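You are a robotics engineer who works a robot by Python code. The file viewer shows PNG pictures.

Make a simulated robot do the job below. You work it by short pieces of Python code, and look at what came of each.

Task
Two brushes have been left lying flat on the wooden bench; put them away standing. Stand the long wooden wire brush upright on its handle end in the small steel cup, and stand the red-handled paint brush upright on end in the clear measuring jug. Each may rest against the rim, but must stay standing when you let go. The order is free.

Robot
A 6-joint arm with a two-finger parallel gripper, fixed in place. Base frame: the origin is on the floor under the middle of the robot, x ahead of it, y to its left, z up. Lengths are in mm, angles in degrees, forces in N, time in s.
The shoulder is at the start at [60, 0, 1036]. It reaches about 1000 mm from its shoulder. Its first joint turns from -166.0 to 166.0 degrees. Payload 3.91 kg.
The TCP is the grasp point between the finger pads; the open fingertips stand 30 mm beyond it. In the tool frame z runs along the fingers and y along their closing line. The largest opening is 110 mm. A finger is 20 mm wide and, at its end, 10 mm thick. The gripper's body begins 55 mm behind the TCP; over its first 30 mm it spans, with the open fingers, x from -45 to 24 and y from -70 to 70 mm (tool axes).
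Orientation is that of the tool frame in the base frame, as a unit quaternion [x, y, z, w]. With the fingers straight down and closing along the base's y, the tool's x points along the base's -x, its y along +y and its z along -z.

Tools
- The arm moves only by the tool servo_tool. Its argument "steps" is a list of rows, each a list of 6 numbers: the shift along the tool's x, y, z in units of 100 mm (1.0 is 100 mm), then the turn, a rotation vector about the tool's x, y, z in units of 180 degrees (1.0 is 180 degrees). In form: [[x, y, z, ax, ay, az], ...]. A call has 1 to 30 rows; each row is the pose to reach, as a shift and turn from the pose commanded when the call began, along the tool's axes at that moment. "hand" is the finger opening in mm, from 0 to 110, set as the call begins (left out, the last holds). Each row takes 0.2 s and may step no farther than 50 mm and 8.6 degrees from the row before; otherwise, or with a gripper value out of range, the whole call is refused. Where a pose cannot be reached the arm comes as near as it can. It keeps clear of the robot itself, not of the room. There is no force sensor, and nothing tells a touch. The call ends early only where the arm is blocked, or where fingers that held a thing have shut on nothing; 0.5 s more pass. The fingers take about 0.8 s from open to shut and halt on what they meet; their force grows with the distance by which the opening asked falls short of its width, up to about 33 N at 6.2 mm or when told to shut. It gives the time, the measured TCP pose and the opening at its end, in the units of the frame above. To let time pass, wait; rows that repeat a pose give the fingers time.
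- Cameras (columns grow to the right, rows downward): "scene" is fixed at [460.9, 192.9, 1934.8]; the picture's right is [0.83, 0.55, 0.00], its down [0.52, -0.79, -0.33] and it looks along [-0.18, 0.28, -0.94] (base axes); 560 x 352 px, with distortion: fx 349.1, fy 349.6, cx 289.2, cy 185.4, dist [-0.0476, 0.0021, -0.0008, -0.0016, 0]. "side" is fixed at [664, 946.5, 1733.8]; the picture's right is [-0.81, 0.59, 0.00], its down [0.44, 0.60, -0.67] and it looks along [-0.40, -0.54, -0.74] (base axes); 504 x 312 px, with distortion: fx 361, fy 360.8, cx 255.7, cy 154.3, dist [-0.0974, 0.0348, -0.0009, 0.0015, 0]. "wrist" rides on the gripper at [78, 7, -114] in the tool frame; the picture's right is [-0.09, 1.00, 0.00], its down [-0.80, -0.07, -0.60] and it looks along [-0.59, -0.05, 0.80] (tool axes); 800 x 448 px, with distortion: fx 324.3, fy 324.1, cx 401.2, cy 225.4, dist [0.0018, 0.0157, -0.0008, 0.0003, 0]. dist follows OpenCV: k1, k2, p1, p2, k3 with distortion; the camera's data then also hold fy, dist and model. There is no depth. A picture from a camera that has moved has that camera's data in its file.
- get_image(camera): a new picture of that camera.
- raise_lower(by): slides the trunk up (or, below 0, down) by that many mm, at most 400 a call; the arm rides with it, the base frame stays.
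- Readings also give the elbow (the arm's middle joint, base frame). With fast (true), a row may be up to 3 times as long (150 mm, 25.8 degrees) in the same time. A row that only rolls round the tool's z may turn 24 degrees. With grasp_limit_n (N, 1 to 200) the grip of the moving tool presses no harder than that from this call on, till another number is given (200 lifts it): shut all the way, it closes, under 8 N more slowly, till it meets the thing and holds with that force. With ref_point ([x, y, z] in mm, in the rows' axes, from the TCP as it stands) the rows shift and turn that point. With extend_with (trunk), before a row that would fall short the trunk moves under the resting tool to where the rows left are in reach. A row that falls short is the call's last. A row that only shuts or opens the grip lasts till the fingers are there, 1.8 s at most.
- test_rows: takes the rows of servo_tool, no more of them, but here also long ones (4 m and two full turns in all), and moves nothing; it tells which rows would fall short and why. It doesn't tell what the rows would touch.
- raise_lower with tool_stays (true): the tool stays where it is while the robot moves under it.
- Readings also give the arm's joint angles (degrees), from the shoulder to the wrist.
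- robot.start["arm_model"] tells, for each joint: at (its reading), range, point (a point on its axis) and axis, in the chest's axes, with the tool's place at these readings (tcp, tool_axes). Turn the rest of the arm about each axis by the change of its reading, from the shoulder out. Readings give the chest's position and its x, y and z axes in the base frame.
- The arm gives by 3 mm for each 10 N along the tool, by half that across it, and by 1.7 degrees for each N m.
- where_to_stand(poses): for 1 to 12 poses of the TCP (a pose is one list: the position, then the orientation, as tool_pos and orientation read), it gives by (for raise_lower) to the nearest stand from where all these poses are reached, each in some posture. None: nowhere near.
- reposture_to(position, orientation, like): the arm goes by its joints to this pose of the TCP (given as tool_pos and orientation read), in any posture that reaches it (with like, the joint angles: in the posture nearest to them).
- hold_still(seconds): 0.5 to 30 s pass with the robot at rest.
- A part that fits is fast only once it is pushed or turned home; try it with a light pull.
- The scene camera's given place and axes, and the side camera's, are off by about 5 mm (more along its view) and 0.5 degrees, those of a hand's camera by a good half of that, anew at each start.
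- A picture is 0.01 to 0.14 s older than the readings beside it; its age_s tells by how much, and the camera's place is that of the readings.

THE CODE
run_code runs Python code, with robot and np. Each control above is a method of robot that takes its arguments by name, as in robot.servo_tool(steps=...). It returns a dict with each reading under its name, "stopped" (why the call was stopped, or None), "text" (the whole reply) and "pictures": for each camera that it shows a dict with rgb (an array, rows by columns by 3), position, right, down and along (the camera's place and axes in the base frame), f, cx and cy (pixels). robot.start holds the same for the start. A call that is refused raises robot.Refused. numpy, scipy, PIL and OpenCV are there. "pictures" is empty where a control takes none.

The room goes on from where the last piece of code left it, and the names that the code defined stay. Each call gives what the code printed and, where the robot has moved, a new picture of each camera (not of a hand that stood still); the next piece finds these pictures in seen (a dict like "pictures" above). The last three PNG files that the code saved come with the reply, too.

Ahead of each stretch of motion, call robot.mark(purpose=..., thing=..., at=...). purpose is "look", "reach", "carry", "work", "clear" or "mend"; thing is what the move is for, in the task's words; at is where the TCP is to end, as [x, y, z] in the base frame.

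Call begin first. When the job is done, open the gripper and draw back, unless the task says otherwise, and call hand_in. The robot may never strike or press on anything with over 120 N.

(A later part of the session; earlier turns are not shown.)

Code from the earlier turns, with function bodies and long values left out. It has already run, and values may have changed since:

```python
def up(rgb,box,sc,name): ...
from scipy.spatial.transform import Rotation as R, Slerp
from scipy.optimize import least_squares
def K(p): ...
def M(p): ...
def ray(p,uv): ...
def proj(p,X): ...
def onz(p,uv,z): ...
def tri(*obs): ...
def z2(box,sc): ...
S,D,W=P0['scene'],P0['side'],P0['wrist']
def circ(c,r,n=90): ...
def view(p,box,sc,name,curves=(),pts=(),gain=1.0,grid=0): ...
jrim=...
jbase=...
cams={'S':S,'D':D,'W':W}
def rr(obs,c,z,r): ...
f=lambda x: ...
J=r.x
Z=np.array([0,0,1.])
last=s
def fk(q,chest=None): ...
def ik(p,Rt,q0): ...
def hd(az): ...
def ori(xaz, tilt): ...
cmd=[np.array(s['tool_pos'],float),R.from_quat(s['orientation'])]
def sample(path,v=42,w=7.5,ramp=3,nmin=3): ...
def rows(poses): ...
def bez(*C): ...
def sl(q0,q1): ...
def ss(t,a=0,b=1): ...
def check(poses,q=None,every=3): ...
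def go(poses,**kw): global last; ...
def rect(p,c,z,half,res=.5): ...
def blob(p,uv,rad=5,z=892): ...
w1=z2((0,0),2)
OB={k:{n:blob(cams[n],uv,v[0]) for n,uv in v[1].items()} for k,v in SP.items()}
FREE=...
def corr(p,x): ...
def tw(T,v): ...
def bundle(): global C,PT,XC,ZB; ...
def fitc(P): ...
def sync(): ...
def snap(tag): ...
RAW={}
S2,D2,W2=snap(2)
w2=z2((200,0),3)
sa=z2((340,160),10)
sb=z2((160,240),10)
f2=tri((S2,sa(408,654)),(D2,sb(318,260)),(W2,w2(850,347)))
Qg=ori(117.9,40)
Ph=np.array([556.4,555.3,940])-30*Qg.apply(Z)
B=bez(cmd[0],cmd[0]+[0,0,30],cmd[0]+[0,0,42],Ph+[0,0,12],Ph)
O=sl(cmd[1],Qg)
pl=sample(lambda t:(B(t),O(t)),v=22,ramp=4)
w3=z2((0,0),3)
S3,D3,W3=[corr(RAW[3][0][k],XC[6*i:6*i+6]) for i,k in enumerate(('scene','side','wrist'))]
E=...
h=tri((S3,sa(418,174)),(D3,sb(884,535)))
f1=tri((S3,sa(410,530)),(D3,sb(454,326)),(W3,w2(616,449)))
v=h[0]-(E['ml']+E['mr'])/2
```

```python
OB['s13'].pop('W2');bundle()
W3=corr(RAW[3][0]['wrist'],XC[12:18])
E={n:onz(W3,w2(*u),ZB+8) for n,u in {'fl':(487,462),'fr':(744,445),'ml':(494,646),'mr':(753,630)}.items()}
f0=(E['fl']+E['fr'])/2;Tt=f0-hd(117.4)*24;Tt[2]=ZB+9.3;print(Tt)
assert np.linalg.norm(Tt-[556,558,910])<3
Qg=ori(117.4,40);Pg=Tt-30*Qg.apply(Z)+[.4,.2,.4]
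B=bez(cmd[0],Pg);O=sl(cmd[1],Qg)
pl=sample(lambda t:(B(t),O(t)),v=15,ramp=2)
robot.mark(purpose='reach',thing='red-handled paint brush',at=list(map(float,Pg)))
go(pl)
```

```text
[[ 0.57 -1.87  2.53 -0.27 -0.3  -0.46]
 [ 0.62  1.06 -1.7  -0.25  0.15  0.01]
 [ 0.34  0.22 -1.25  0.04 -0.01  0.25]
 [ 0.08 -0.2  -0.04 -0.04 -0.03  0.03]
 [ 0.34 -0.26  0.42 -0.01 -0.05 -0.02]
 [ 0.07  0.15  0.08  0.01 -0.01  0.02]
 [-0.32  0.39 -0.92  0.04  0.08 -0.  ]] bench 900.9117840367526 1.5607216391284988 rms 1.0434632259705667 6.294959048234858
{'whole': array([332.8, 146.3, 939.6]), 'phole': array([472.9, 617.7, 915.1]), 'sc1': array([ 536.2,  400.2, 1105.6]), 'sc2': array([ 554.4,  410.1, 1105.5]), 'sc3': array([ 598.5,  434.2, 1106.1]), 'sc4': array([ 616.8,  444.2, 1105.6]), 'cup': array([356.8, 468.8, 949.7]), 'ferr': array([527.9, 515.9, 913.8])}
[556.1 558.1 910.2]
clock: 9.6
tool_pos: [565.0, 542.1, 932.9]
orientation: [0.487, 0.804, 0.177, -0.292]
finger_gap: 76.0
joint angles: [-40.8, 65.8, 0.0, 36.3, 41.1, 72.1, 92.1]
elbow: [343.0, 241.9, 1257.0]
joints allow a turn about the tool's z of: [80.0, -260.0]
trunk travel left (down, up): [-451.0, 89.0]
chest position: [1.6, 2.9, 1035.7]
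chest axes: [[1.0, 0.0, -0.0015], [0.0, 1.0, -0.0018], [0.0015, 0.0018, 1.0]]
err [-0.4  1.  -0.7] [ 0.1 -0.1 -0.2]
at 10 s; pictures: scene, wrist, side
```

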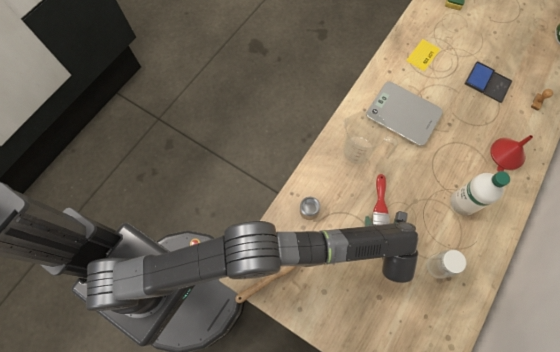

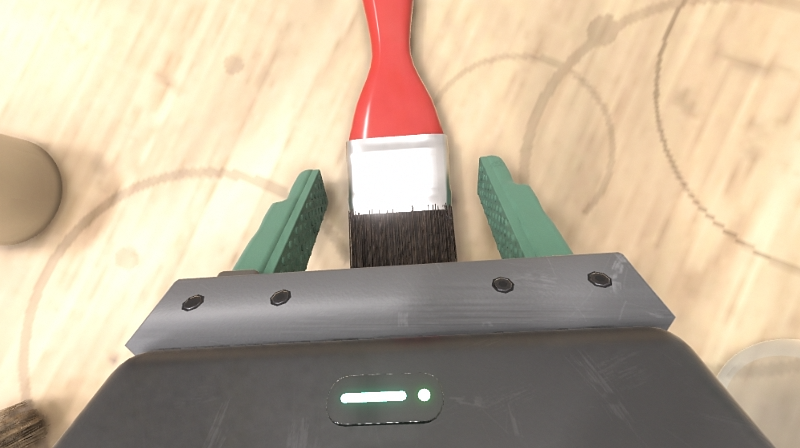

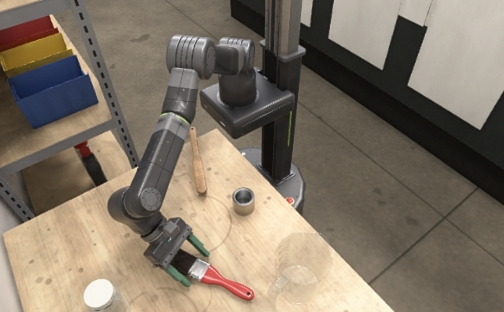

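```python
go([(cmd[0],cmd[1])],hand=0)
S4,D4,W4=snap(4);TG=last
cc_={'S':S4,'D':D4}
def rr(obs,c,z,r): return [np.linalg.norm(onz(cc_[k],uv,z)[:2]-c)-r for k,uv in obs]
r=least_squares(lambda x: rr(jrim,x[:2],x[2],x[3])+rr(jbase,x[:2],x[4],x[5]),J,loss='soft_l1');J=r.x;print(J,r.fun)
cs=[circ([*J[:2],J[2]],J[3]),circ([*J[:2],J[4]],J[5])]
view(W4,(200,0,620,290),3,'a.png')
view(D4,(160,222,345,312),7,'b.png',cs,gain=1.5)
view(corr(W,XC[12:18]),(600,210,760,330),8,'c.png',cs,gain=2)
```

```text
clock: 10.8
tool_pos: [564.8, 542.6, 932.6]
orientation: [0.487, 0.804, 0.176, -0.293]
finger_gap: 50.0
joint angles: [-40.8, 65.9, 0.0, 36.2, 41.1, 72.2, 92.2]
elbow: [344.3, 242.7, 1258.2]
joints allow a turn about the tool's z of: [80.0, -260.0]
trunk travel left (down, up): [-451.0, 89.0]
chest position: [1.6, 3.0, 1035.7]
chest axes: [[1.0, 0.0, -0.0015], [0.0, 1.0, -0.0018], [0.0015, 0.0018, 1.0]]
err [-0.6  1.5 -1. ] [ 0.3 -0.  -0.1]
[ 382.3  728.  1045.6   59.1  904.1   48. ] [-1.4  0.6  0.1 -0.4 -3.8  0.8 -0.9  0.1  0.6  0.3  0.1  0.4  0.   0.1 -2.   1.3  3.6 -3.3  0.2  0.1  0.5 -0.  -0.5  0.2 -1.7  0.9 -1.9  1.1]
at 11 s; pictures: scene, wrist, side, a.png, b.png, c.png
```

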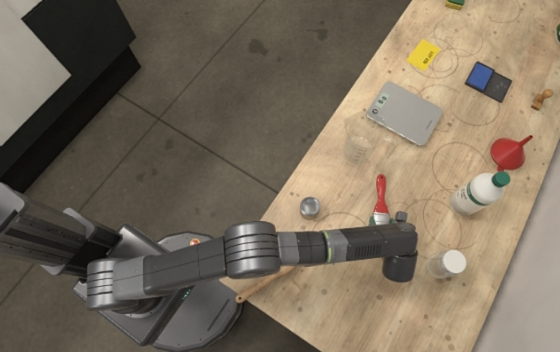

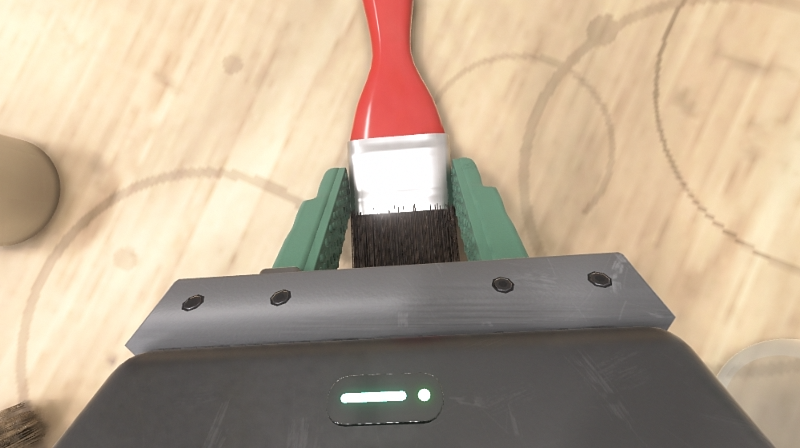

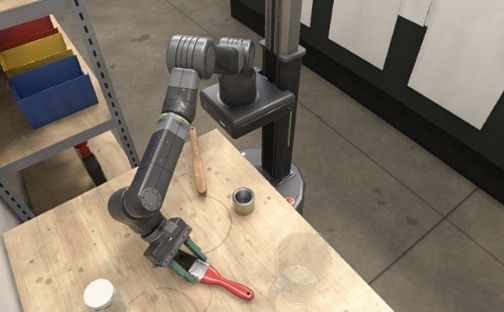

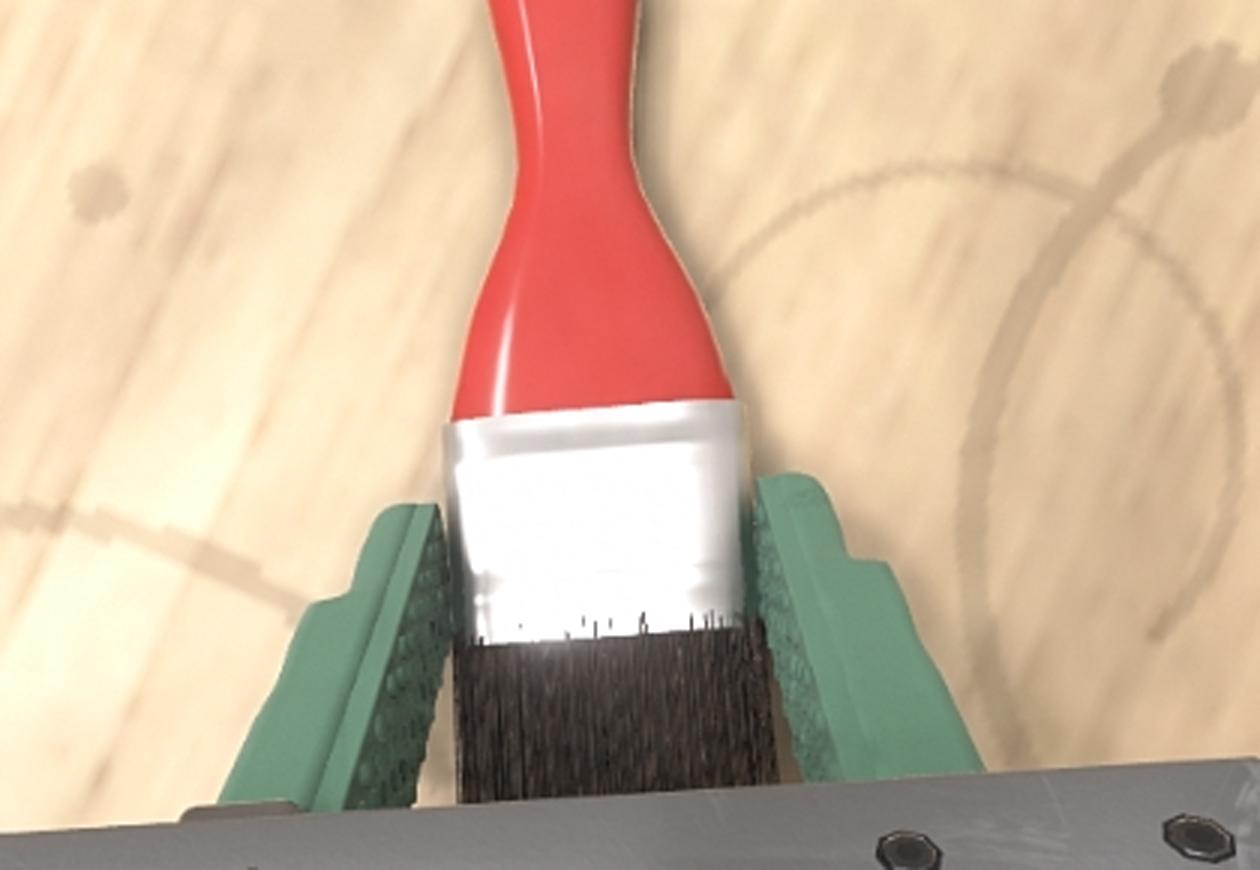

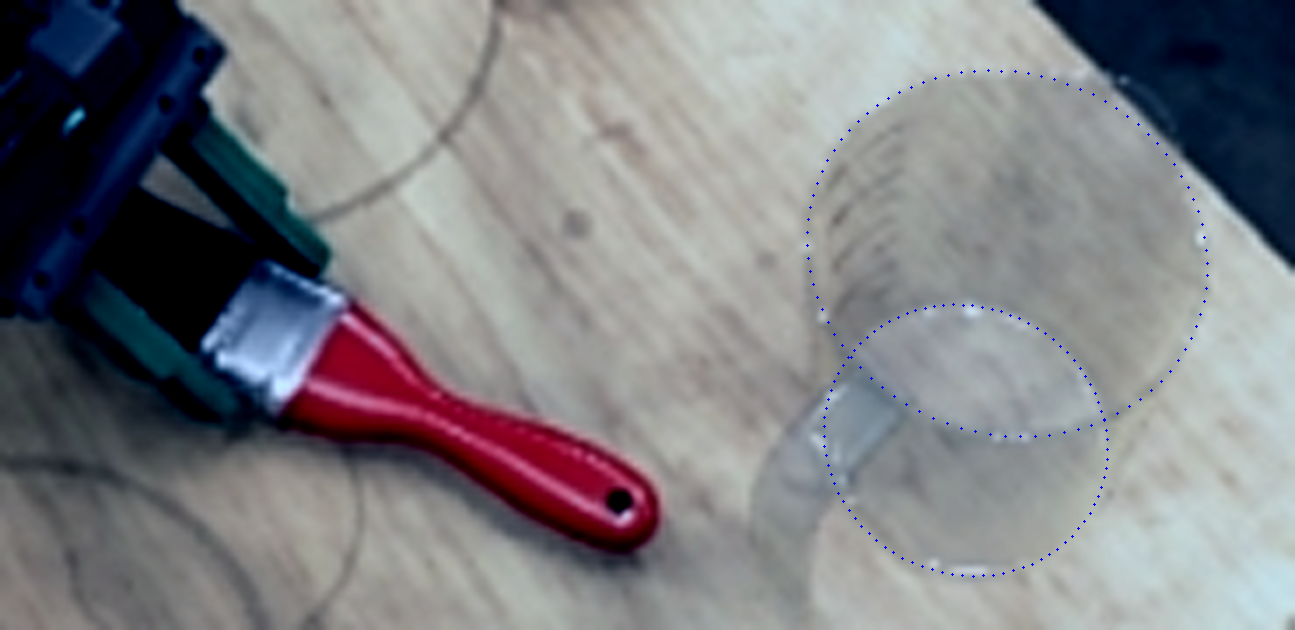

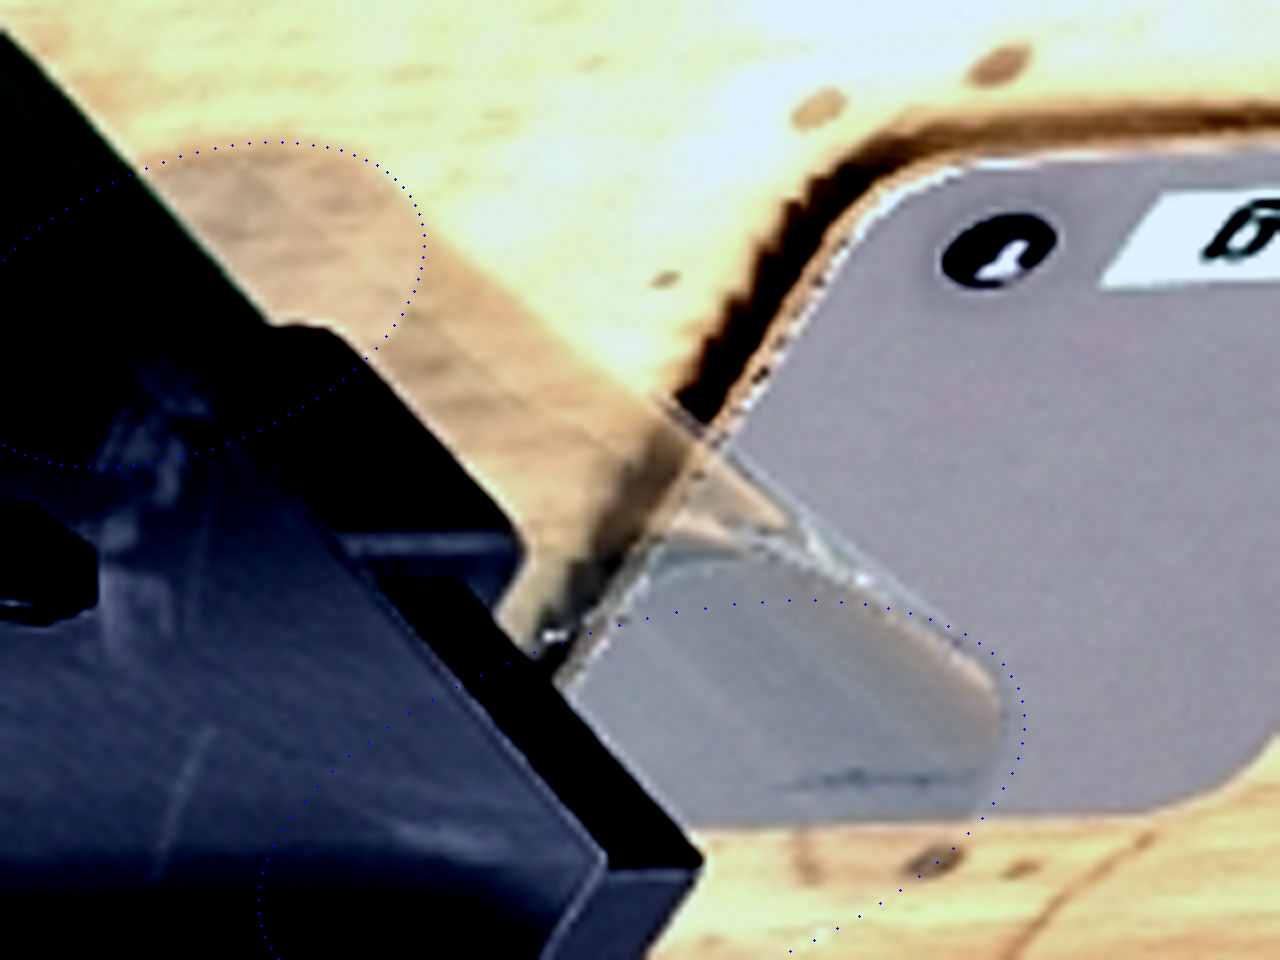

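```python
def tl(T,X): return R.from_quat(T['orientation']).inv().apply(np.array(X)-np.array(T['tool_pos']))
foot=onz(S3,sa(411,138),ZB+8);print(foot)
ft=tl(TG,foot);print(ft);ft[1]=0
JC=np.array([382,726.5,0]);PHI=25
Q1=ori(180+PHI,-45);P1_=JC+5*hd(PHI)+Z*1068-Q1.apply(ft);print(P1_)
p0=cmd[0].copy()
B=bez(p0,p0+[0,0,150],[560,560,1290],[440,660,1270],P1_)
path=lambda t:(B(t),ori(117.4+(180+PHI-117.4)*ss(t,.05,.95),40-85*ss(t,.03,.9)))
pl=sample(path,v=38,w=7.5);print(len(pl));check(pl)
for p,Q in pl:
    f=p+Q.apply(ft);print(p,f,round(np.linalg.norm((f-JC)[:2])))
print(robot.test_rows(steps=rows(pl))['text'])
```

```text
[484.8 693.5 908.9]
[115.7  -0.8 127.9]
[ 378.7  725.  1240.2]
23
0 [565.4 541.2 942.1] [-40.8  65.    0.   36.6  40.9  72.5  92.7] 0.0
3 [ 563.   544.8 1032.4] [-42.5  61.1   0.   29.   34.4  83.3  99.6] 0.0
6 [ 552.   557.7 1122.5] [-48.1  66.7   0.    1.8  20.5 109.2 100.3] 0.0
9 [ 535.7  574.4 1178.1] [-54.5  71.3   0.  -15.4   4.2 121.2  86.9] 11.1
12 [ 514.   595.5 1217.1] [-61.   68.5   0.  -12.1 -13.2 116.   68.7] 12.8
15 [ 485.1  622.8 1243.4] [-66.8  67.3   0.   -9.9 -25.8 108.   54.4] 3.1
18 [ 441.2  663.8 1255.6] [-72.7  53.7   0.   21.4 -33.2  80.5  53.7] 0.0
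21 [ 382.7  720.8 1242.1] [-78.4  56.    0.   21.  -36.   75.4  53.9] 0.0
22 [ 378.7  725.  1240.2] [-78.8  56.7   0.   20.  -36.1  75.9  54. ] 0.0
[565.4 541.2 942.1] [486.8 692.8 918.6] 110
[565.3 541.4 962.9] [486.7 693.  939. ] 110
[564.7 542.5 995.9] [484.3 692.4 967.7] 108
[ 563.   544.8 1032.4] [476.8 689.2 994.2] 102
[ 560.1  548.5 1068.4] [ 465.5  682.7 1015.7] 94
[ 556.3  552.9 1098. ] [ 454.3  674.2 1030.2] 89
[ 552.   557.7 1122.5] [ 444.8  664.9 1040.3] 88
[ 547.1  562.8 1143.4] [ 437.3  655.1 1047.7] 90
[ 541.7  568.4 1161.8] [ 431.9  645.4 1053.4] 95
[ 535.7  574.4 1178.1] [ 428.5  636.3 1058. ] 101
[ 529.1  580.9 1192.6] [ 427.2  628.3 1061.9] 108
[ 521.9  587.9 1205.6] [ 427.6  622.  1065.3] 114
[ 514.   595.5 1217.1] [ 429.5  617.7 1068.4] 119
[ 505.3  603.8 1227.2] [ 432.4  616.  1071.4] 121
[ 495.8  612.8 1236. ] [ 435.9  617.3 1074.4] 122
[ 485.1  622.8 1243.4] [ 439.3  622.  1077.2] 119
[ 473.   634.1 1249.4] [ 441.7  630.7 1079.8] 113
[ 458.9  647.3 1253.6] [ 442.   643.8 1082.1] 102
[ 441.2  663.8 1255.6] [ 437.9  662.8 1083.2] 85
[ 416.5  687.3 1253.2] [ 423.3  690.2 1081. ] 55
[ 395.1  708.2 1247.2] [ 402.9  711.8 1074.9] 26
[ 382.7  720.8 1242.1] [ 390.5  724.4 1069.9] 9
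[ 378.7  725.  1240.2] [ 386.5  728.6 1068. ] 5
would fall short: row 8, 9, 10, 11, 12, 13, 14, 15, 16, 17 (row 8: joint 3 at its end (1 is at the shoulder); short by 22.0 mm and 7.0 degrees; another posture of the arm reaches the last pose; with extend_with the robot looks for a place from which the rows are in reach)
at 11 s; pictures: scene, wrist, side
```

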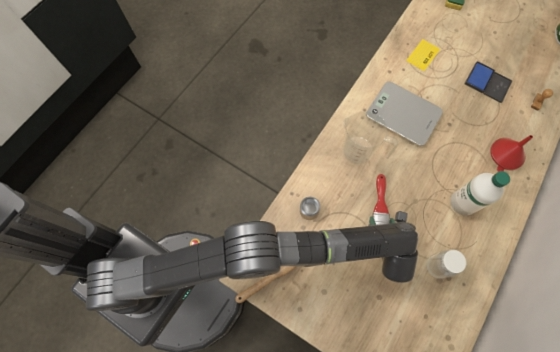

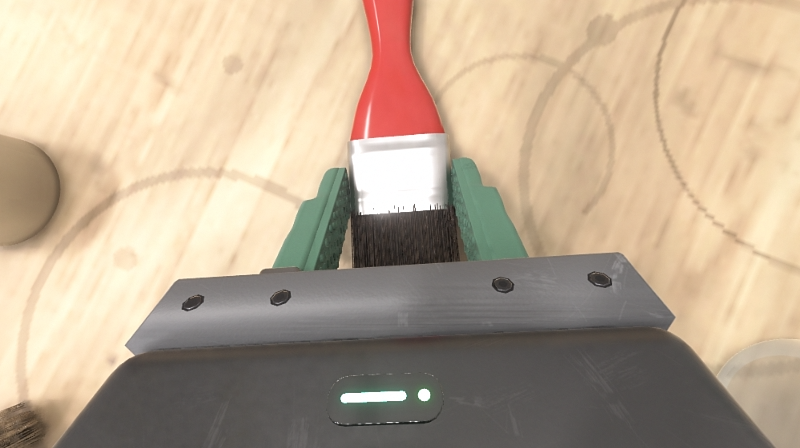

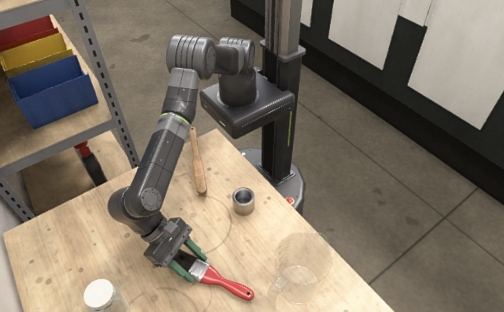

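```python
PHI=35
Q1=ori(180+PHI,-46);P1_=JC+5*hd(PHI)+Z*1068-Q1.apply(ft);print(P1_)
B=bez(p0,p0+[0,0,90],[480,460,1150],[410,570,1280],P1_)
path=lambda t:(B(t),ori(117.4+(180+PHI-117.4)*ss(t,.05,.98),40-86*ss(t,.03,.9)))
pl=sample(path,v=38,w=7.5);print(len(pl));check(pl,every=2)
for p,Q in pl:
    f=p+Q.apply(ft);print(p,f,round(np.linalg.norm((f-JC)[:2])))
print(robot.test_rows(steps=rows(pl))['text'])
```

```text
[ 376.6  722.7 1240. ]
23
0 [565.1 540.9 942.4] [-40.8  64.9   0.   36.8  40.9  72.4  92.6] 0.0
2 [554.1 533.  995.4] [-42.3  60.6   0.   35.8  34.9  78.3  95.6] 0.0
4 [ 535.6  524.9 1043.3] [-45.9  57.9   0.   32.   23.9  88.1  94.4] 0.0
6 [ 518.2  521.9 1079.5] [-50.1  56.    0.   29.8  13.3  94.4  89.5] 0.0
8 [ 501.2  523.1 1111.4] [-54.5  53.7   0.   30.2   2.8  96.5  82.6] 0.0
10 [ 484.1  528.6 1140.8] [-59.   50.5   0.   33.5  -7.2  94.2  75.4] 0.0
12 [ 466.6  539.2 1168.5] [-63.3  46.7   0.   38.9 -16.4  88.2  69. ] 0.0
14 [ 448.3  556.1 1194.8] [-67.3  42.8   0.   44.8 -24.4  79.8  63.9] 0.0
16 [ 428.3  583.1 1219.9] [-70.9  39.9   0.   49.8 -31.1  69.8  59.7] 0.0
18 [ 403.4  633.3 1242.2] [-74.2  40.1   0.   49.5 -35.1  60.6  54.5] 0.0
20 [ 382.3  698.7 1244.8] [-76.9  47.3   0.   36.8 -32.9  62.7  48.5] 0.0
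22 [ 376.6  722.7 1240. ] [-77.8  51.3   0.   30.2 -32.6  65.2  47.7] 0.0
[565.1 540.9 942.4] [486.5 692.5 918.8] 110
[562.4 538.6 963.5] [483.2 689.5 937.5] 108
[554.1 533.  995.4] [467.4 677.  956.9] 99
[ 544.6  528.1 1021.9] [448.3 660.4 967.4] 94
[ 535.6  524.9 1043.3] [431.8 643.6 973.5] 97
[ 526.9  522.8 1062.2] [417.9 626.7 978. ] 106
[ 518.2  521.9 1079.5] [406.9 610.1 981.9] 119
[ 509.7  522.  1095.8] [398.7 594.4 985.6] 133
[ 501.2  523.1 1111.4] [393.2 580.  989.6] 147
[ 492.7  525.3 1126.3] [390.5 567.5 994. ] 159
[ 484.1  528.6 1140.8] [390.1 557.4 999.1] 169
[ 475.4  533.2 1154.8] [ 391.7  550.3 1005. ] 176
[ 466.6  539.2 1168.5] [ 395.1  546.8 1011.8] 180
[ 457.6  546.7 1181.8] [ 399.5  547.2 1019.5] 180
[ 448.3  556.1 1194.8] [ 404.4  552.2 1028.1] 176
[ 438.6  568.  1207.5] [ 409.1  562.3 1037.8] 166
[ 428.3  583.1 1219.9] [ 412.7  578.4 1048.2] 151
[ 416.9  603.4 1231.7] [ 414.   602.2 1059.3] 128
[ 403.4  633.3 1242.2] [ 410.4  637.1 1069.9] 94
[ 390.9  668.5 1246.6] [ 400.6  674.9 1074.6] 55
[ 382.3  698.7 1244.8] [ 391.8  705.3 1072.8] 23
[ 377.9  716.7 1241.5] [ 387.4  723.4 1069.5] 6
[ 376.6  722.7 1240. ] [ 386.1  729.4 1068. ] 5
every row is in reach
at 11 s; pictures: scene, wrist, side
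```

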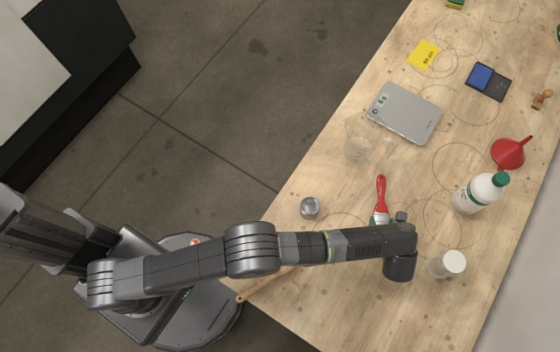

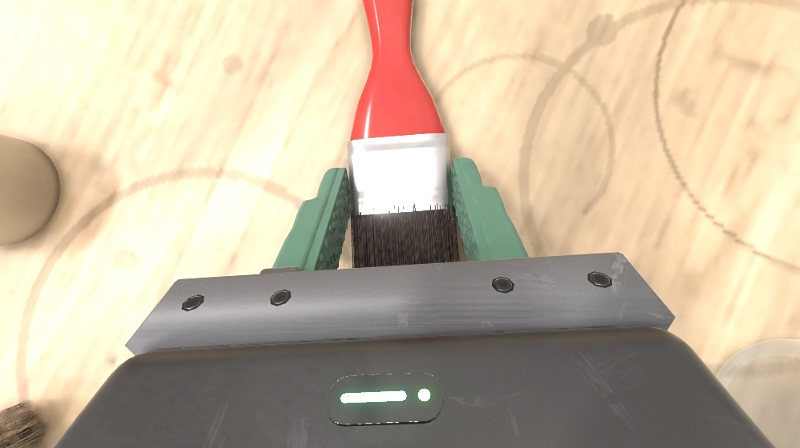

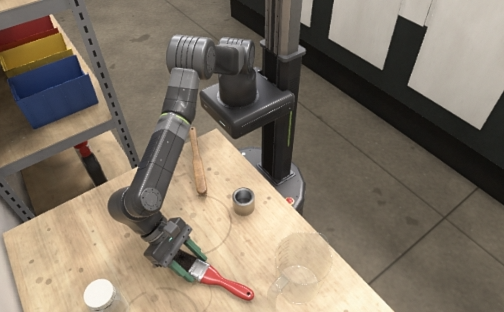

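```python
robot.mark(purpose='carry',thing='red-handled paint brush',at=list(map(float,P1_)))
go(pl)
S5,D5,W5=snap(5)
cs=[circ([*JC[:2],J[2]],J[3]),circ([*JC[:2],J[4]],J[5])]
view(W5,(200,0,620,290),3,'a.png',cs)
view(D5,(230,130,360,312),6,'b.png',cs,pts=[tw(last,ft)])
view(S5,(320,70,420,180),9,'c.png',cs,pts=[tw(last,ft)])
```

```text
clock: 16.6
tool_pos: [376.8, 720.7, 1240.3]
orientation: [-0.277, 0.878, 0.12, 0.371]
finger_gap: 50.0
joint angles: [-77.5, 50.8, 0.0, 30.9, -32.2, 64.6, 47.6]
elbow: [124.0, 296.2, 1346.8]
joints allow a turn about the tool's z of: [120.0, -220.0]
trunk travel left (down, up): [-451.0, 89.0]
chest position: [-0.5, 3.3, 1036.0]
chest axes: [[1.0, 0.0, -0.0002], [0.0, 1.0, -0.0024], [0.0002, 0.0024, 1.0]]
err [ 0.2 -2.   0.3] [-0.3  0.1  0.1]
at 17 s; pictures: scene, wrist, side, a.png, b.png, c.png
```

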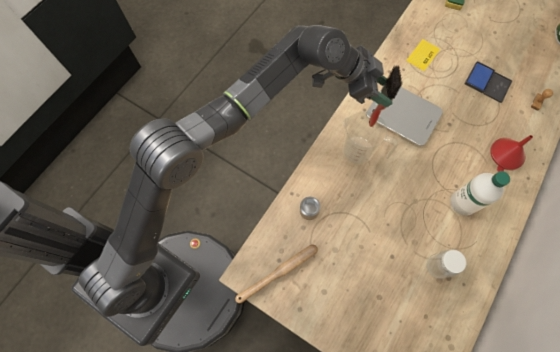

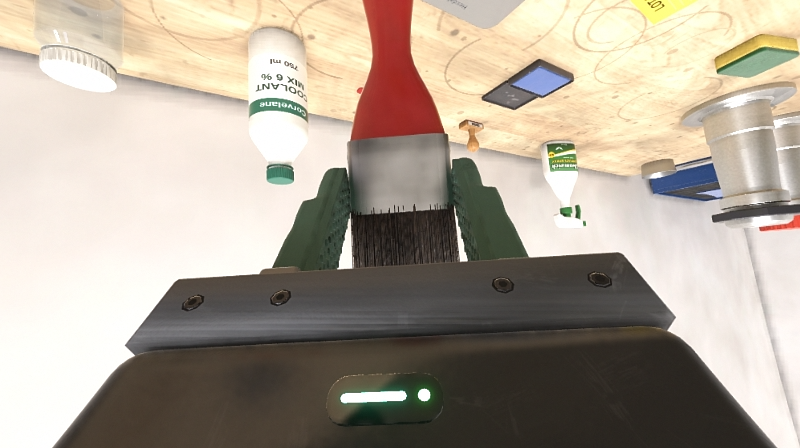

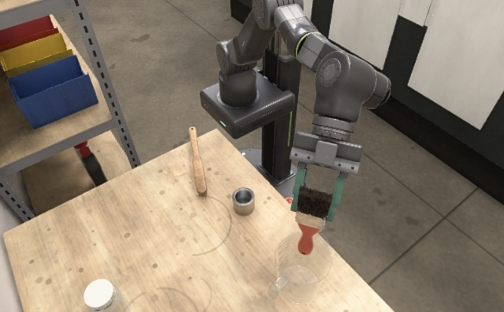

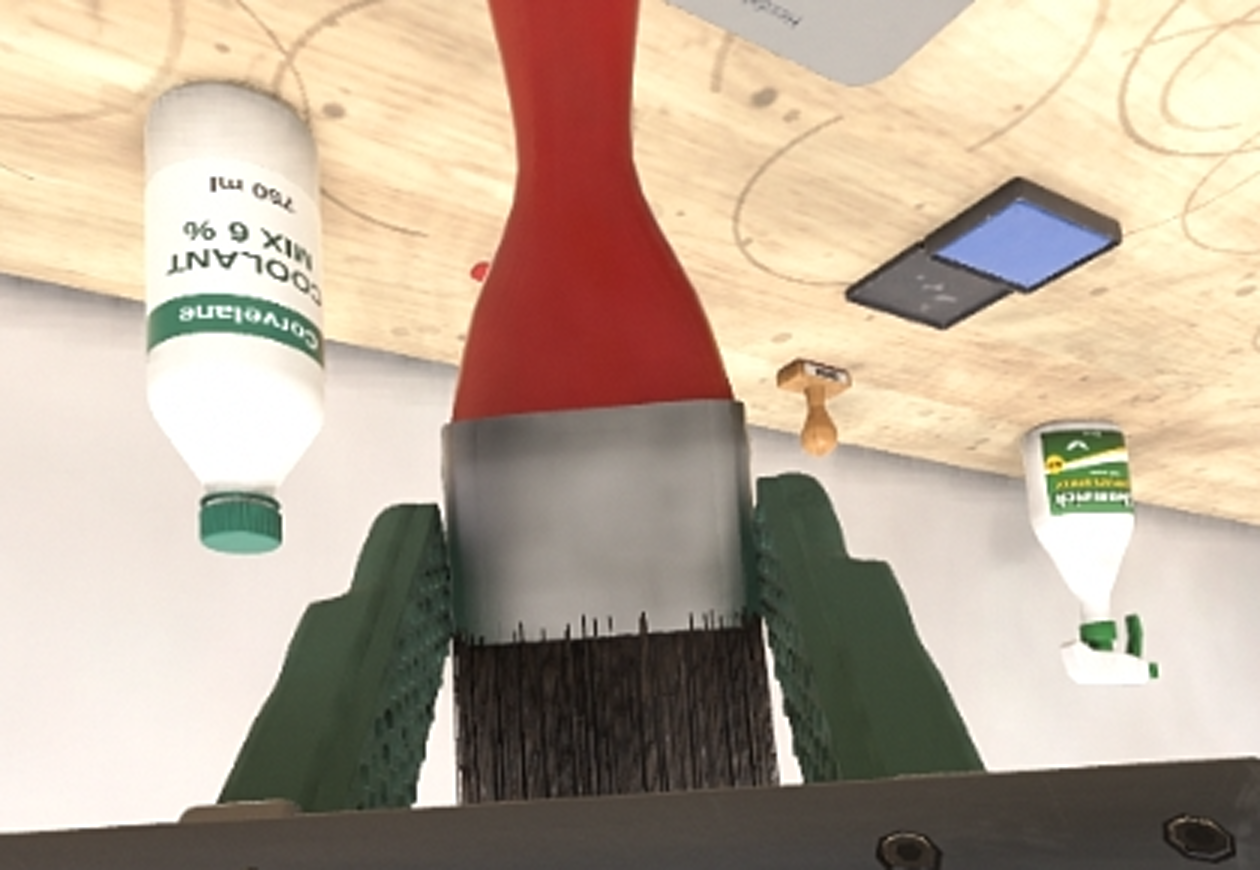

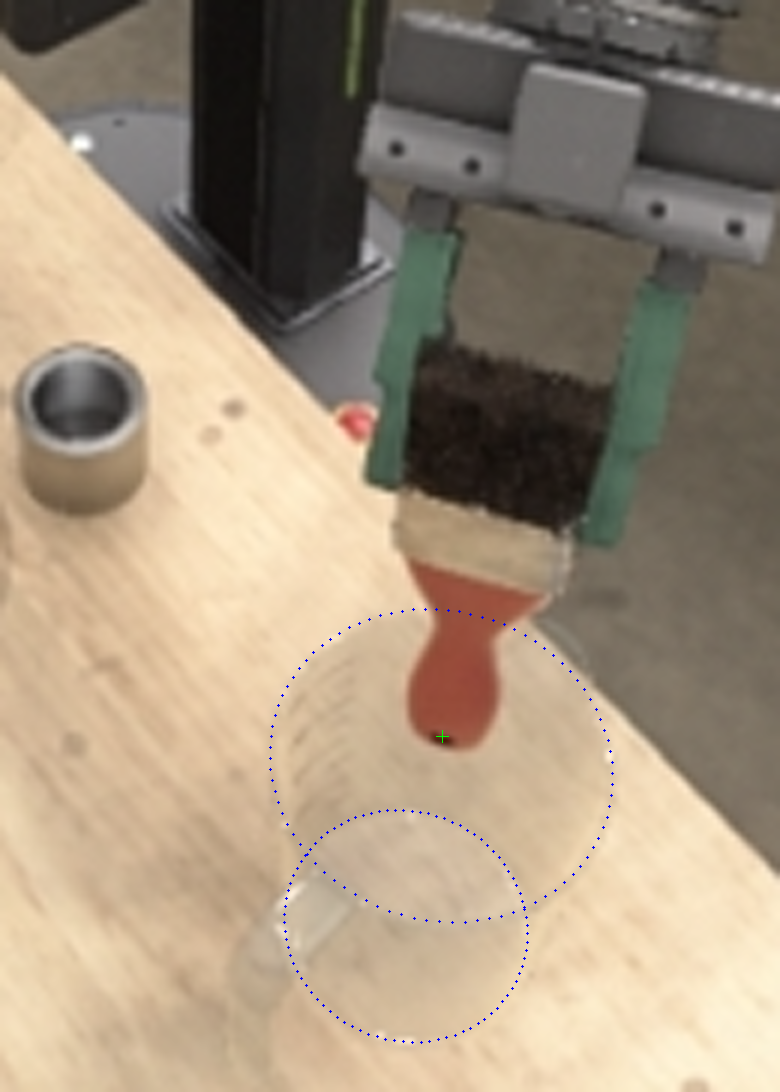

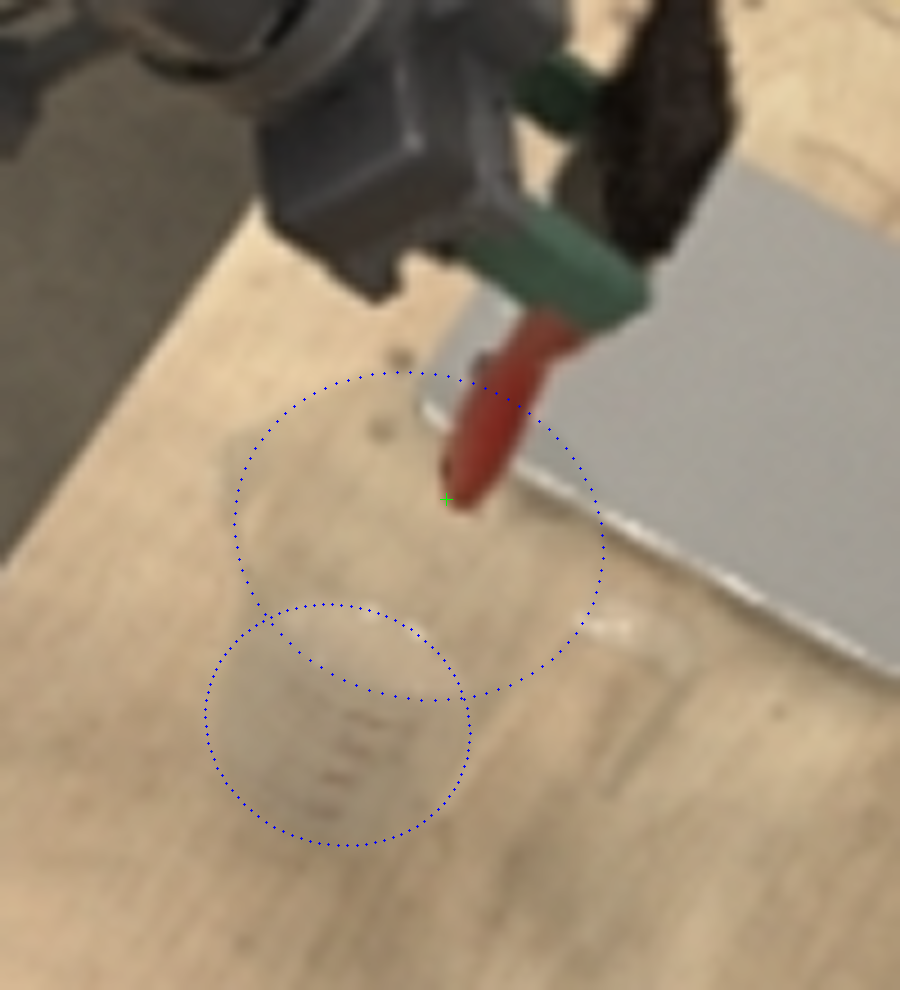

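```python
f0=cmd[0]+cmd[1].apply(ft);f1=JC+12*hd(PHI)+Z*904.5
def path(t):
    Q=ori(180+PHI,-46+6.5*t);return f0+(f1-f0)*t-Q.apply(ft),Q
pl=sample(path,v=24,ramp=4);print(len(pl));check(pl)
robot.mark(purpose='carry',thing='red-handled paint brush',at=list(map(float,pl[-1][0])))
go(pl)
S6,D6,W6=snap(6)
view(W6,(100,0,700,290),2,'a.png',cs)
view(D6,(240,190,350,312),9,'b.png',cs,pts=[tw(last,ft)])
view(S6,(320,90,410,180),10,'c.png',cs,pts=[tw(last,ft)])
```

```text
11
0 [ 377.1  723.1 1236.1] [-77.6  51.5   0.   30.5 -32.5  64.8  47.7] 0.0
3 [ 383.3  727.4 1190.1] [-76.9  53.    0.   34.2 -32.   61.3  49.5] 0.0
6 [ 392.3  733.7 1122.1] [-75.9  56.3   0.   37.6 -31.2  56.8  51.4] 0.0
9 [ 398.   737.7 1079.6] [-75.3  58.9   0.   38.6 -30.5  54.4  52.1] 0.0
10 [ 398.3  737.9 1076.7] [-75.3  59.1   0.   38.6 -30.5  54.3  52.2] 0.0
clock: 19.1
tool_pos: [397.9, 737.8, 1076.6]
orientation: [-0.283, 0.897, 0.101, 0.324]
finger_gap: 50.0
joint angles: [-75.2, 58.8, 0.0, 39.0, -30.7, 53.9, 52.3]
elbow: [146.6, 330.4, 1299.0]
joints allow a turn about the tool's z of: [120.0, -220.0]
trunk travel left (down, up): [-451.0, 89.0]
chest position: [-0.4, 3.4, 1036.0]
chest axes: [[1.0, 0.0, -0.0003], [0.0, 1.0, -0.0025], [0.0003, 0.0025, 1.0]]
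err [-0.4 -0.1 -0.1] [ 0.1 -0.2 -0.1]
at 19 s; pictures: scene, wrist, side, a.png, b.png, c.png
```

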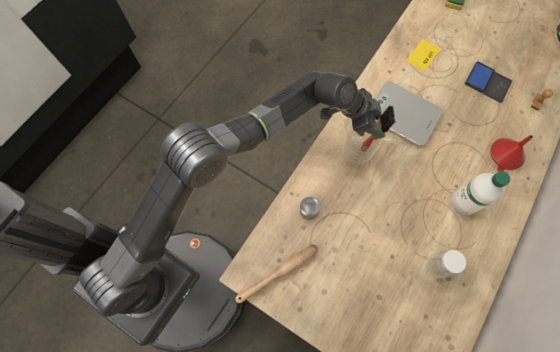

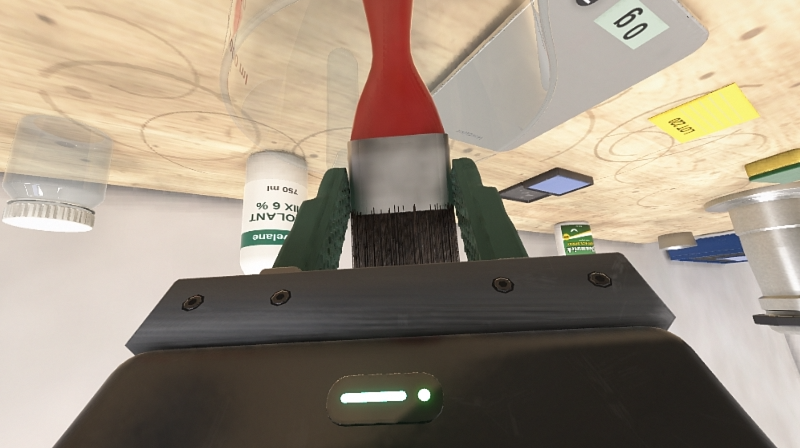

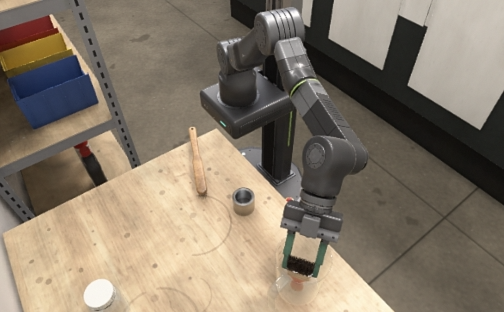

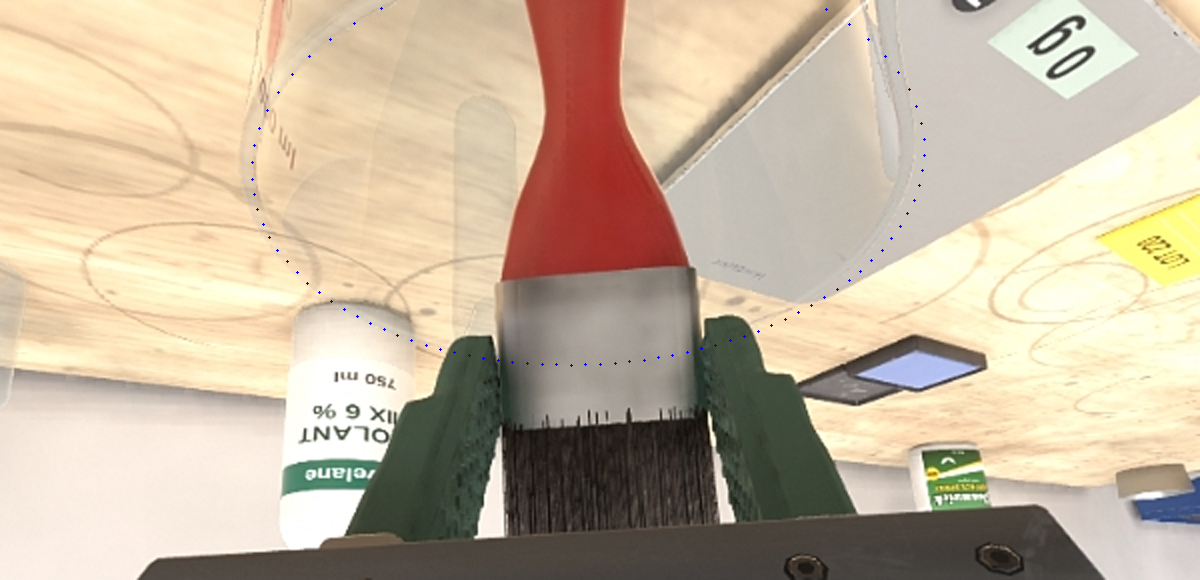

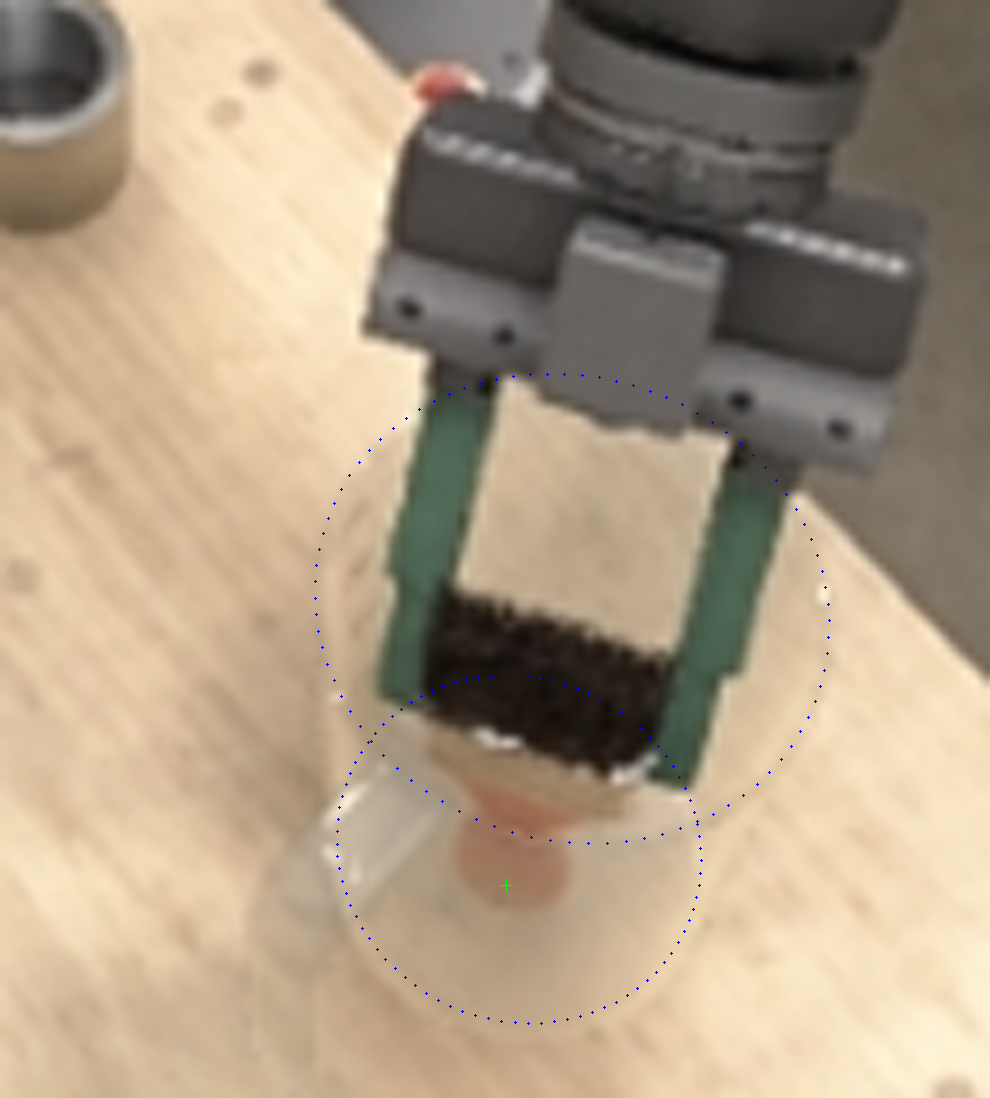

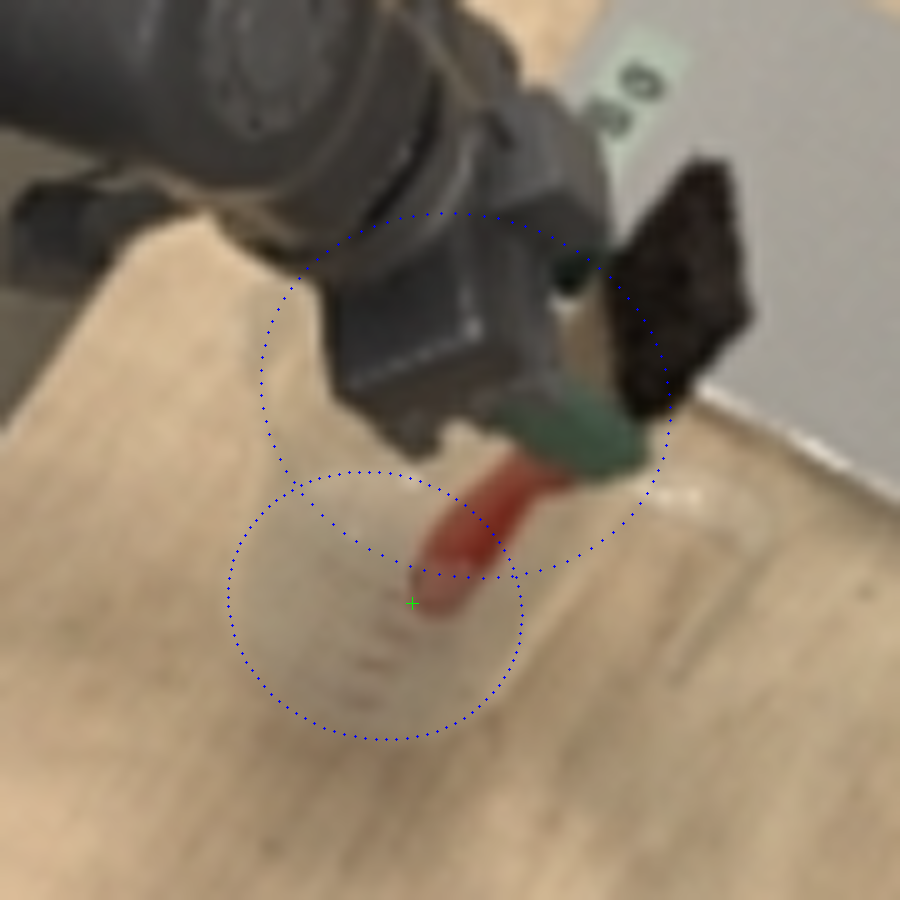

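```python
robot.mark(purpose='clear',thing='red-handled paint brush',at=list(map(float,cmd[0])))
go([(cmd[0],cmd[1])],hand=61)
S7,D7,W7=snap(7)
view(W7,(100,0,700,290),2,'a.png',cs)
view(D7,(240,190,350,312),9,'b.png',cs)
view(S7,(320,90,410,180),10,'c.png',cs)
```

```text
clock: 20.1
tool_pos: [397.6, 738.3, 1076.5]
orientation: [-0.282, 0.898, 0.101, 0.324]
finger_gap: 60.9
joint angles: [-75.3, 58.9, 0.0, 38.8, -30.6, 54.1, 52.3]
elbow: [145.8, 328.2, 1303.5]
joints allow a turn about the tool's z of: [120.0, -220.0]
trunk travel left (down, up): [-451.0, 89.0]
chest position: [-0.4, 3.4, 1036.0]
chest axes: [[1.0, 0.0, -0.0003], [0.0, 1.0, -0.0025], [0.0003, 0.0025, 1.0]]
err [-0.7  0.4 -0.2] [ 0.2 -0.2  0.1]
at 20 s; pictures: scene, wrist, side, a.png, b.png, c.png
```

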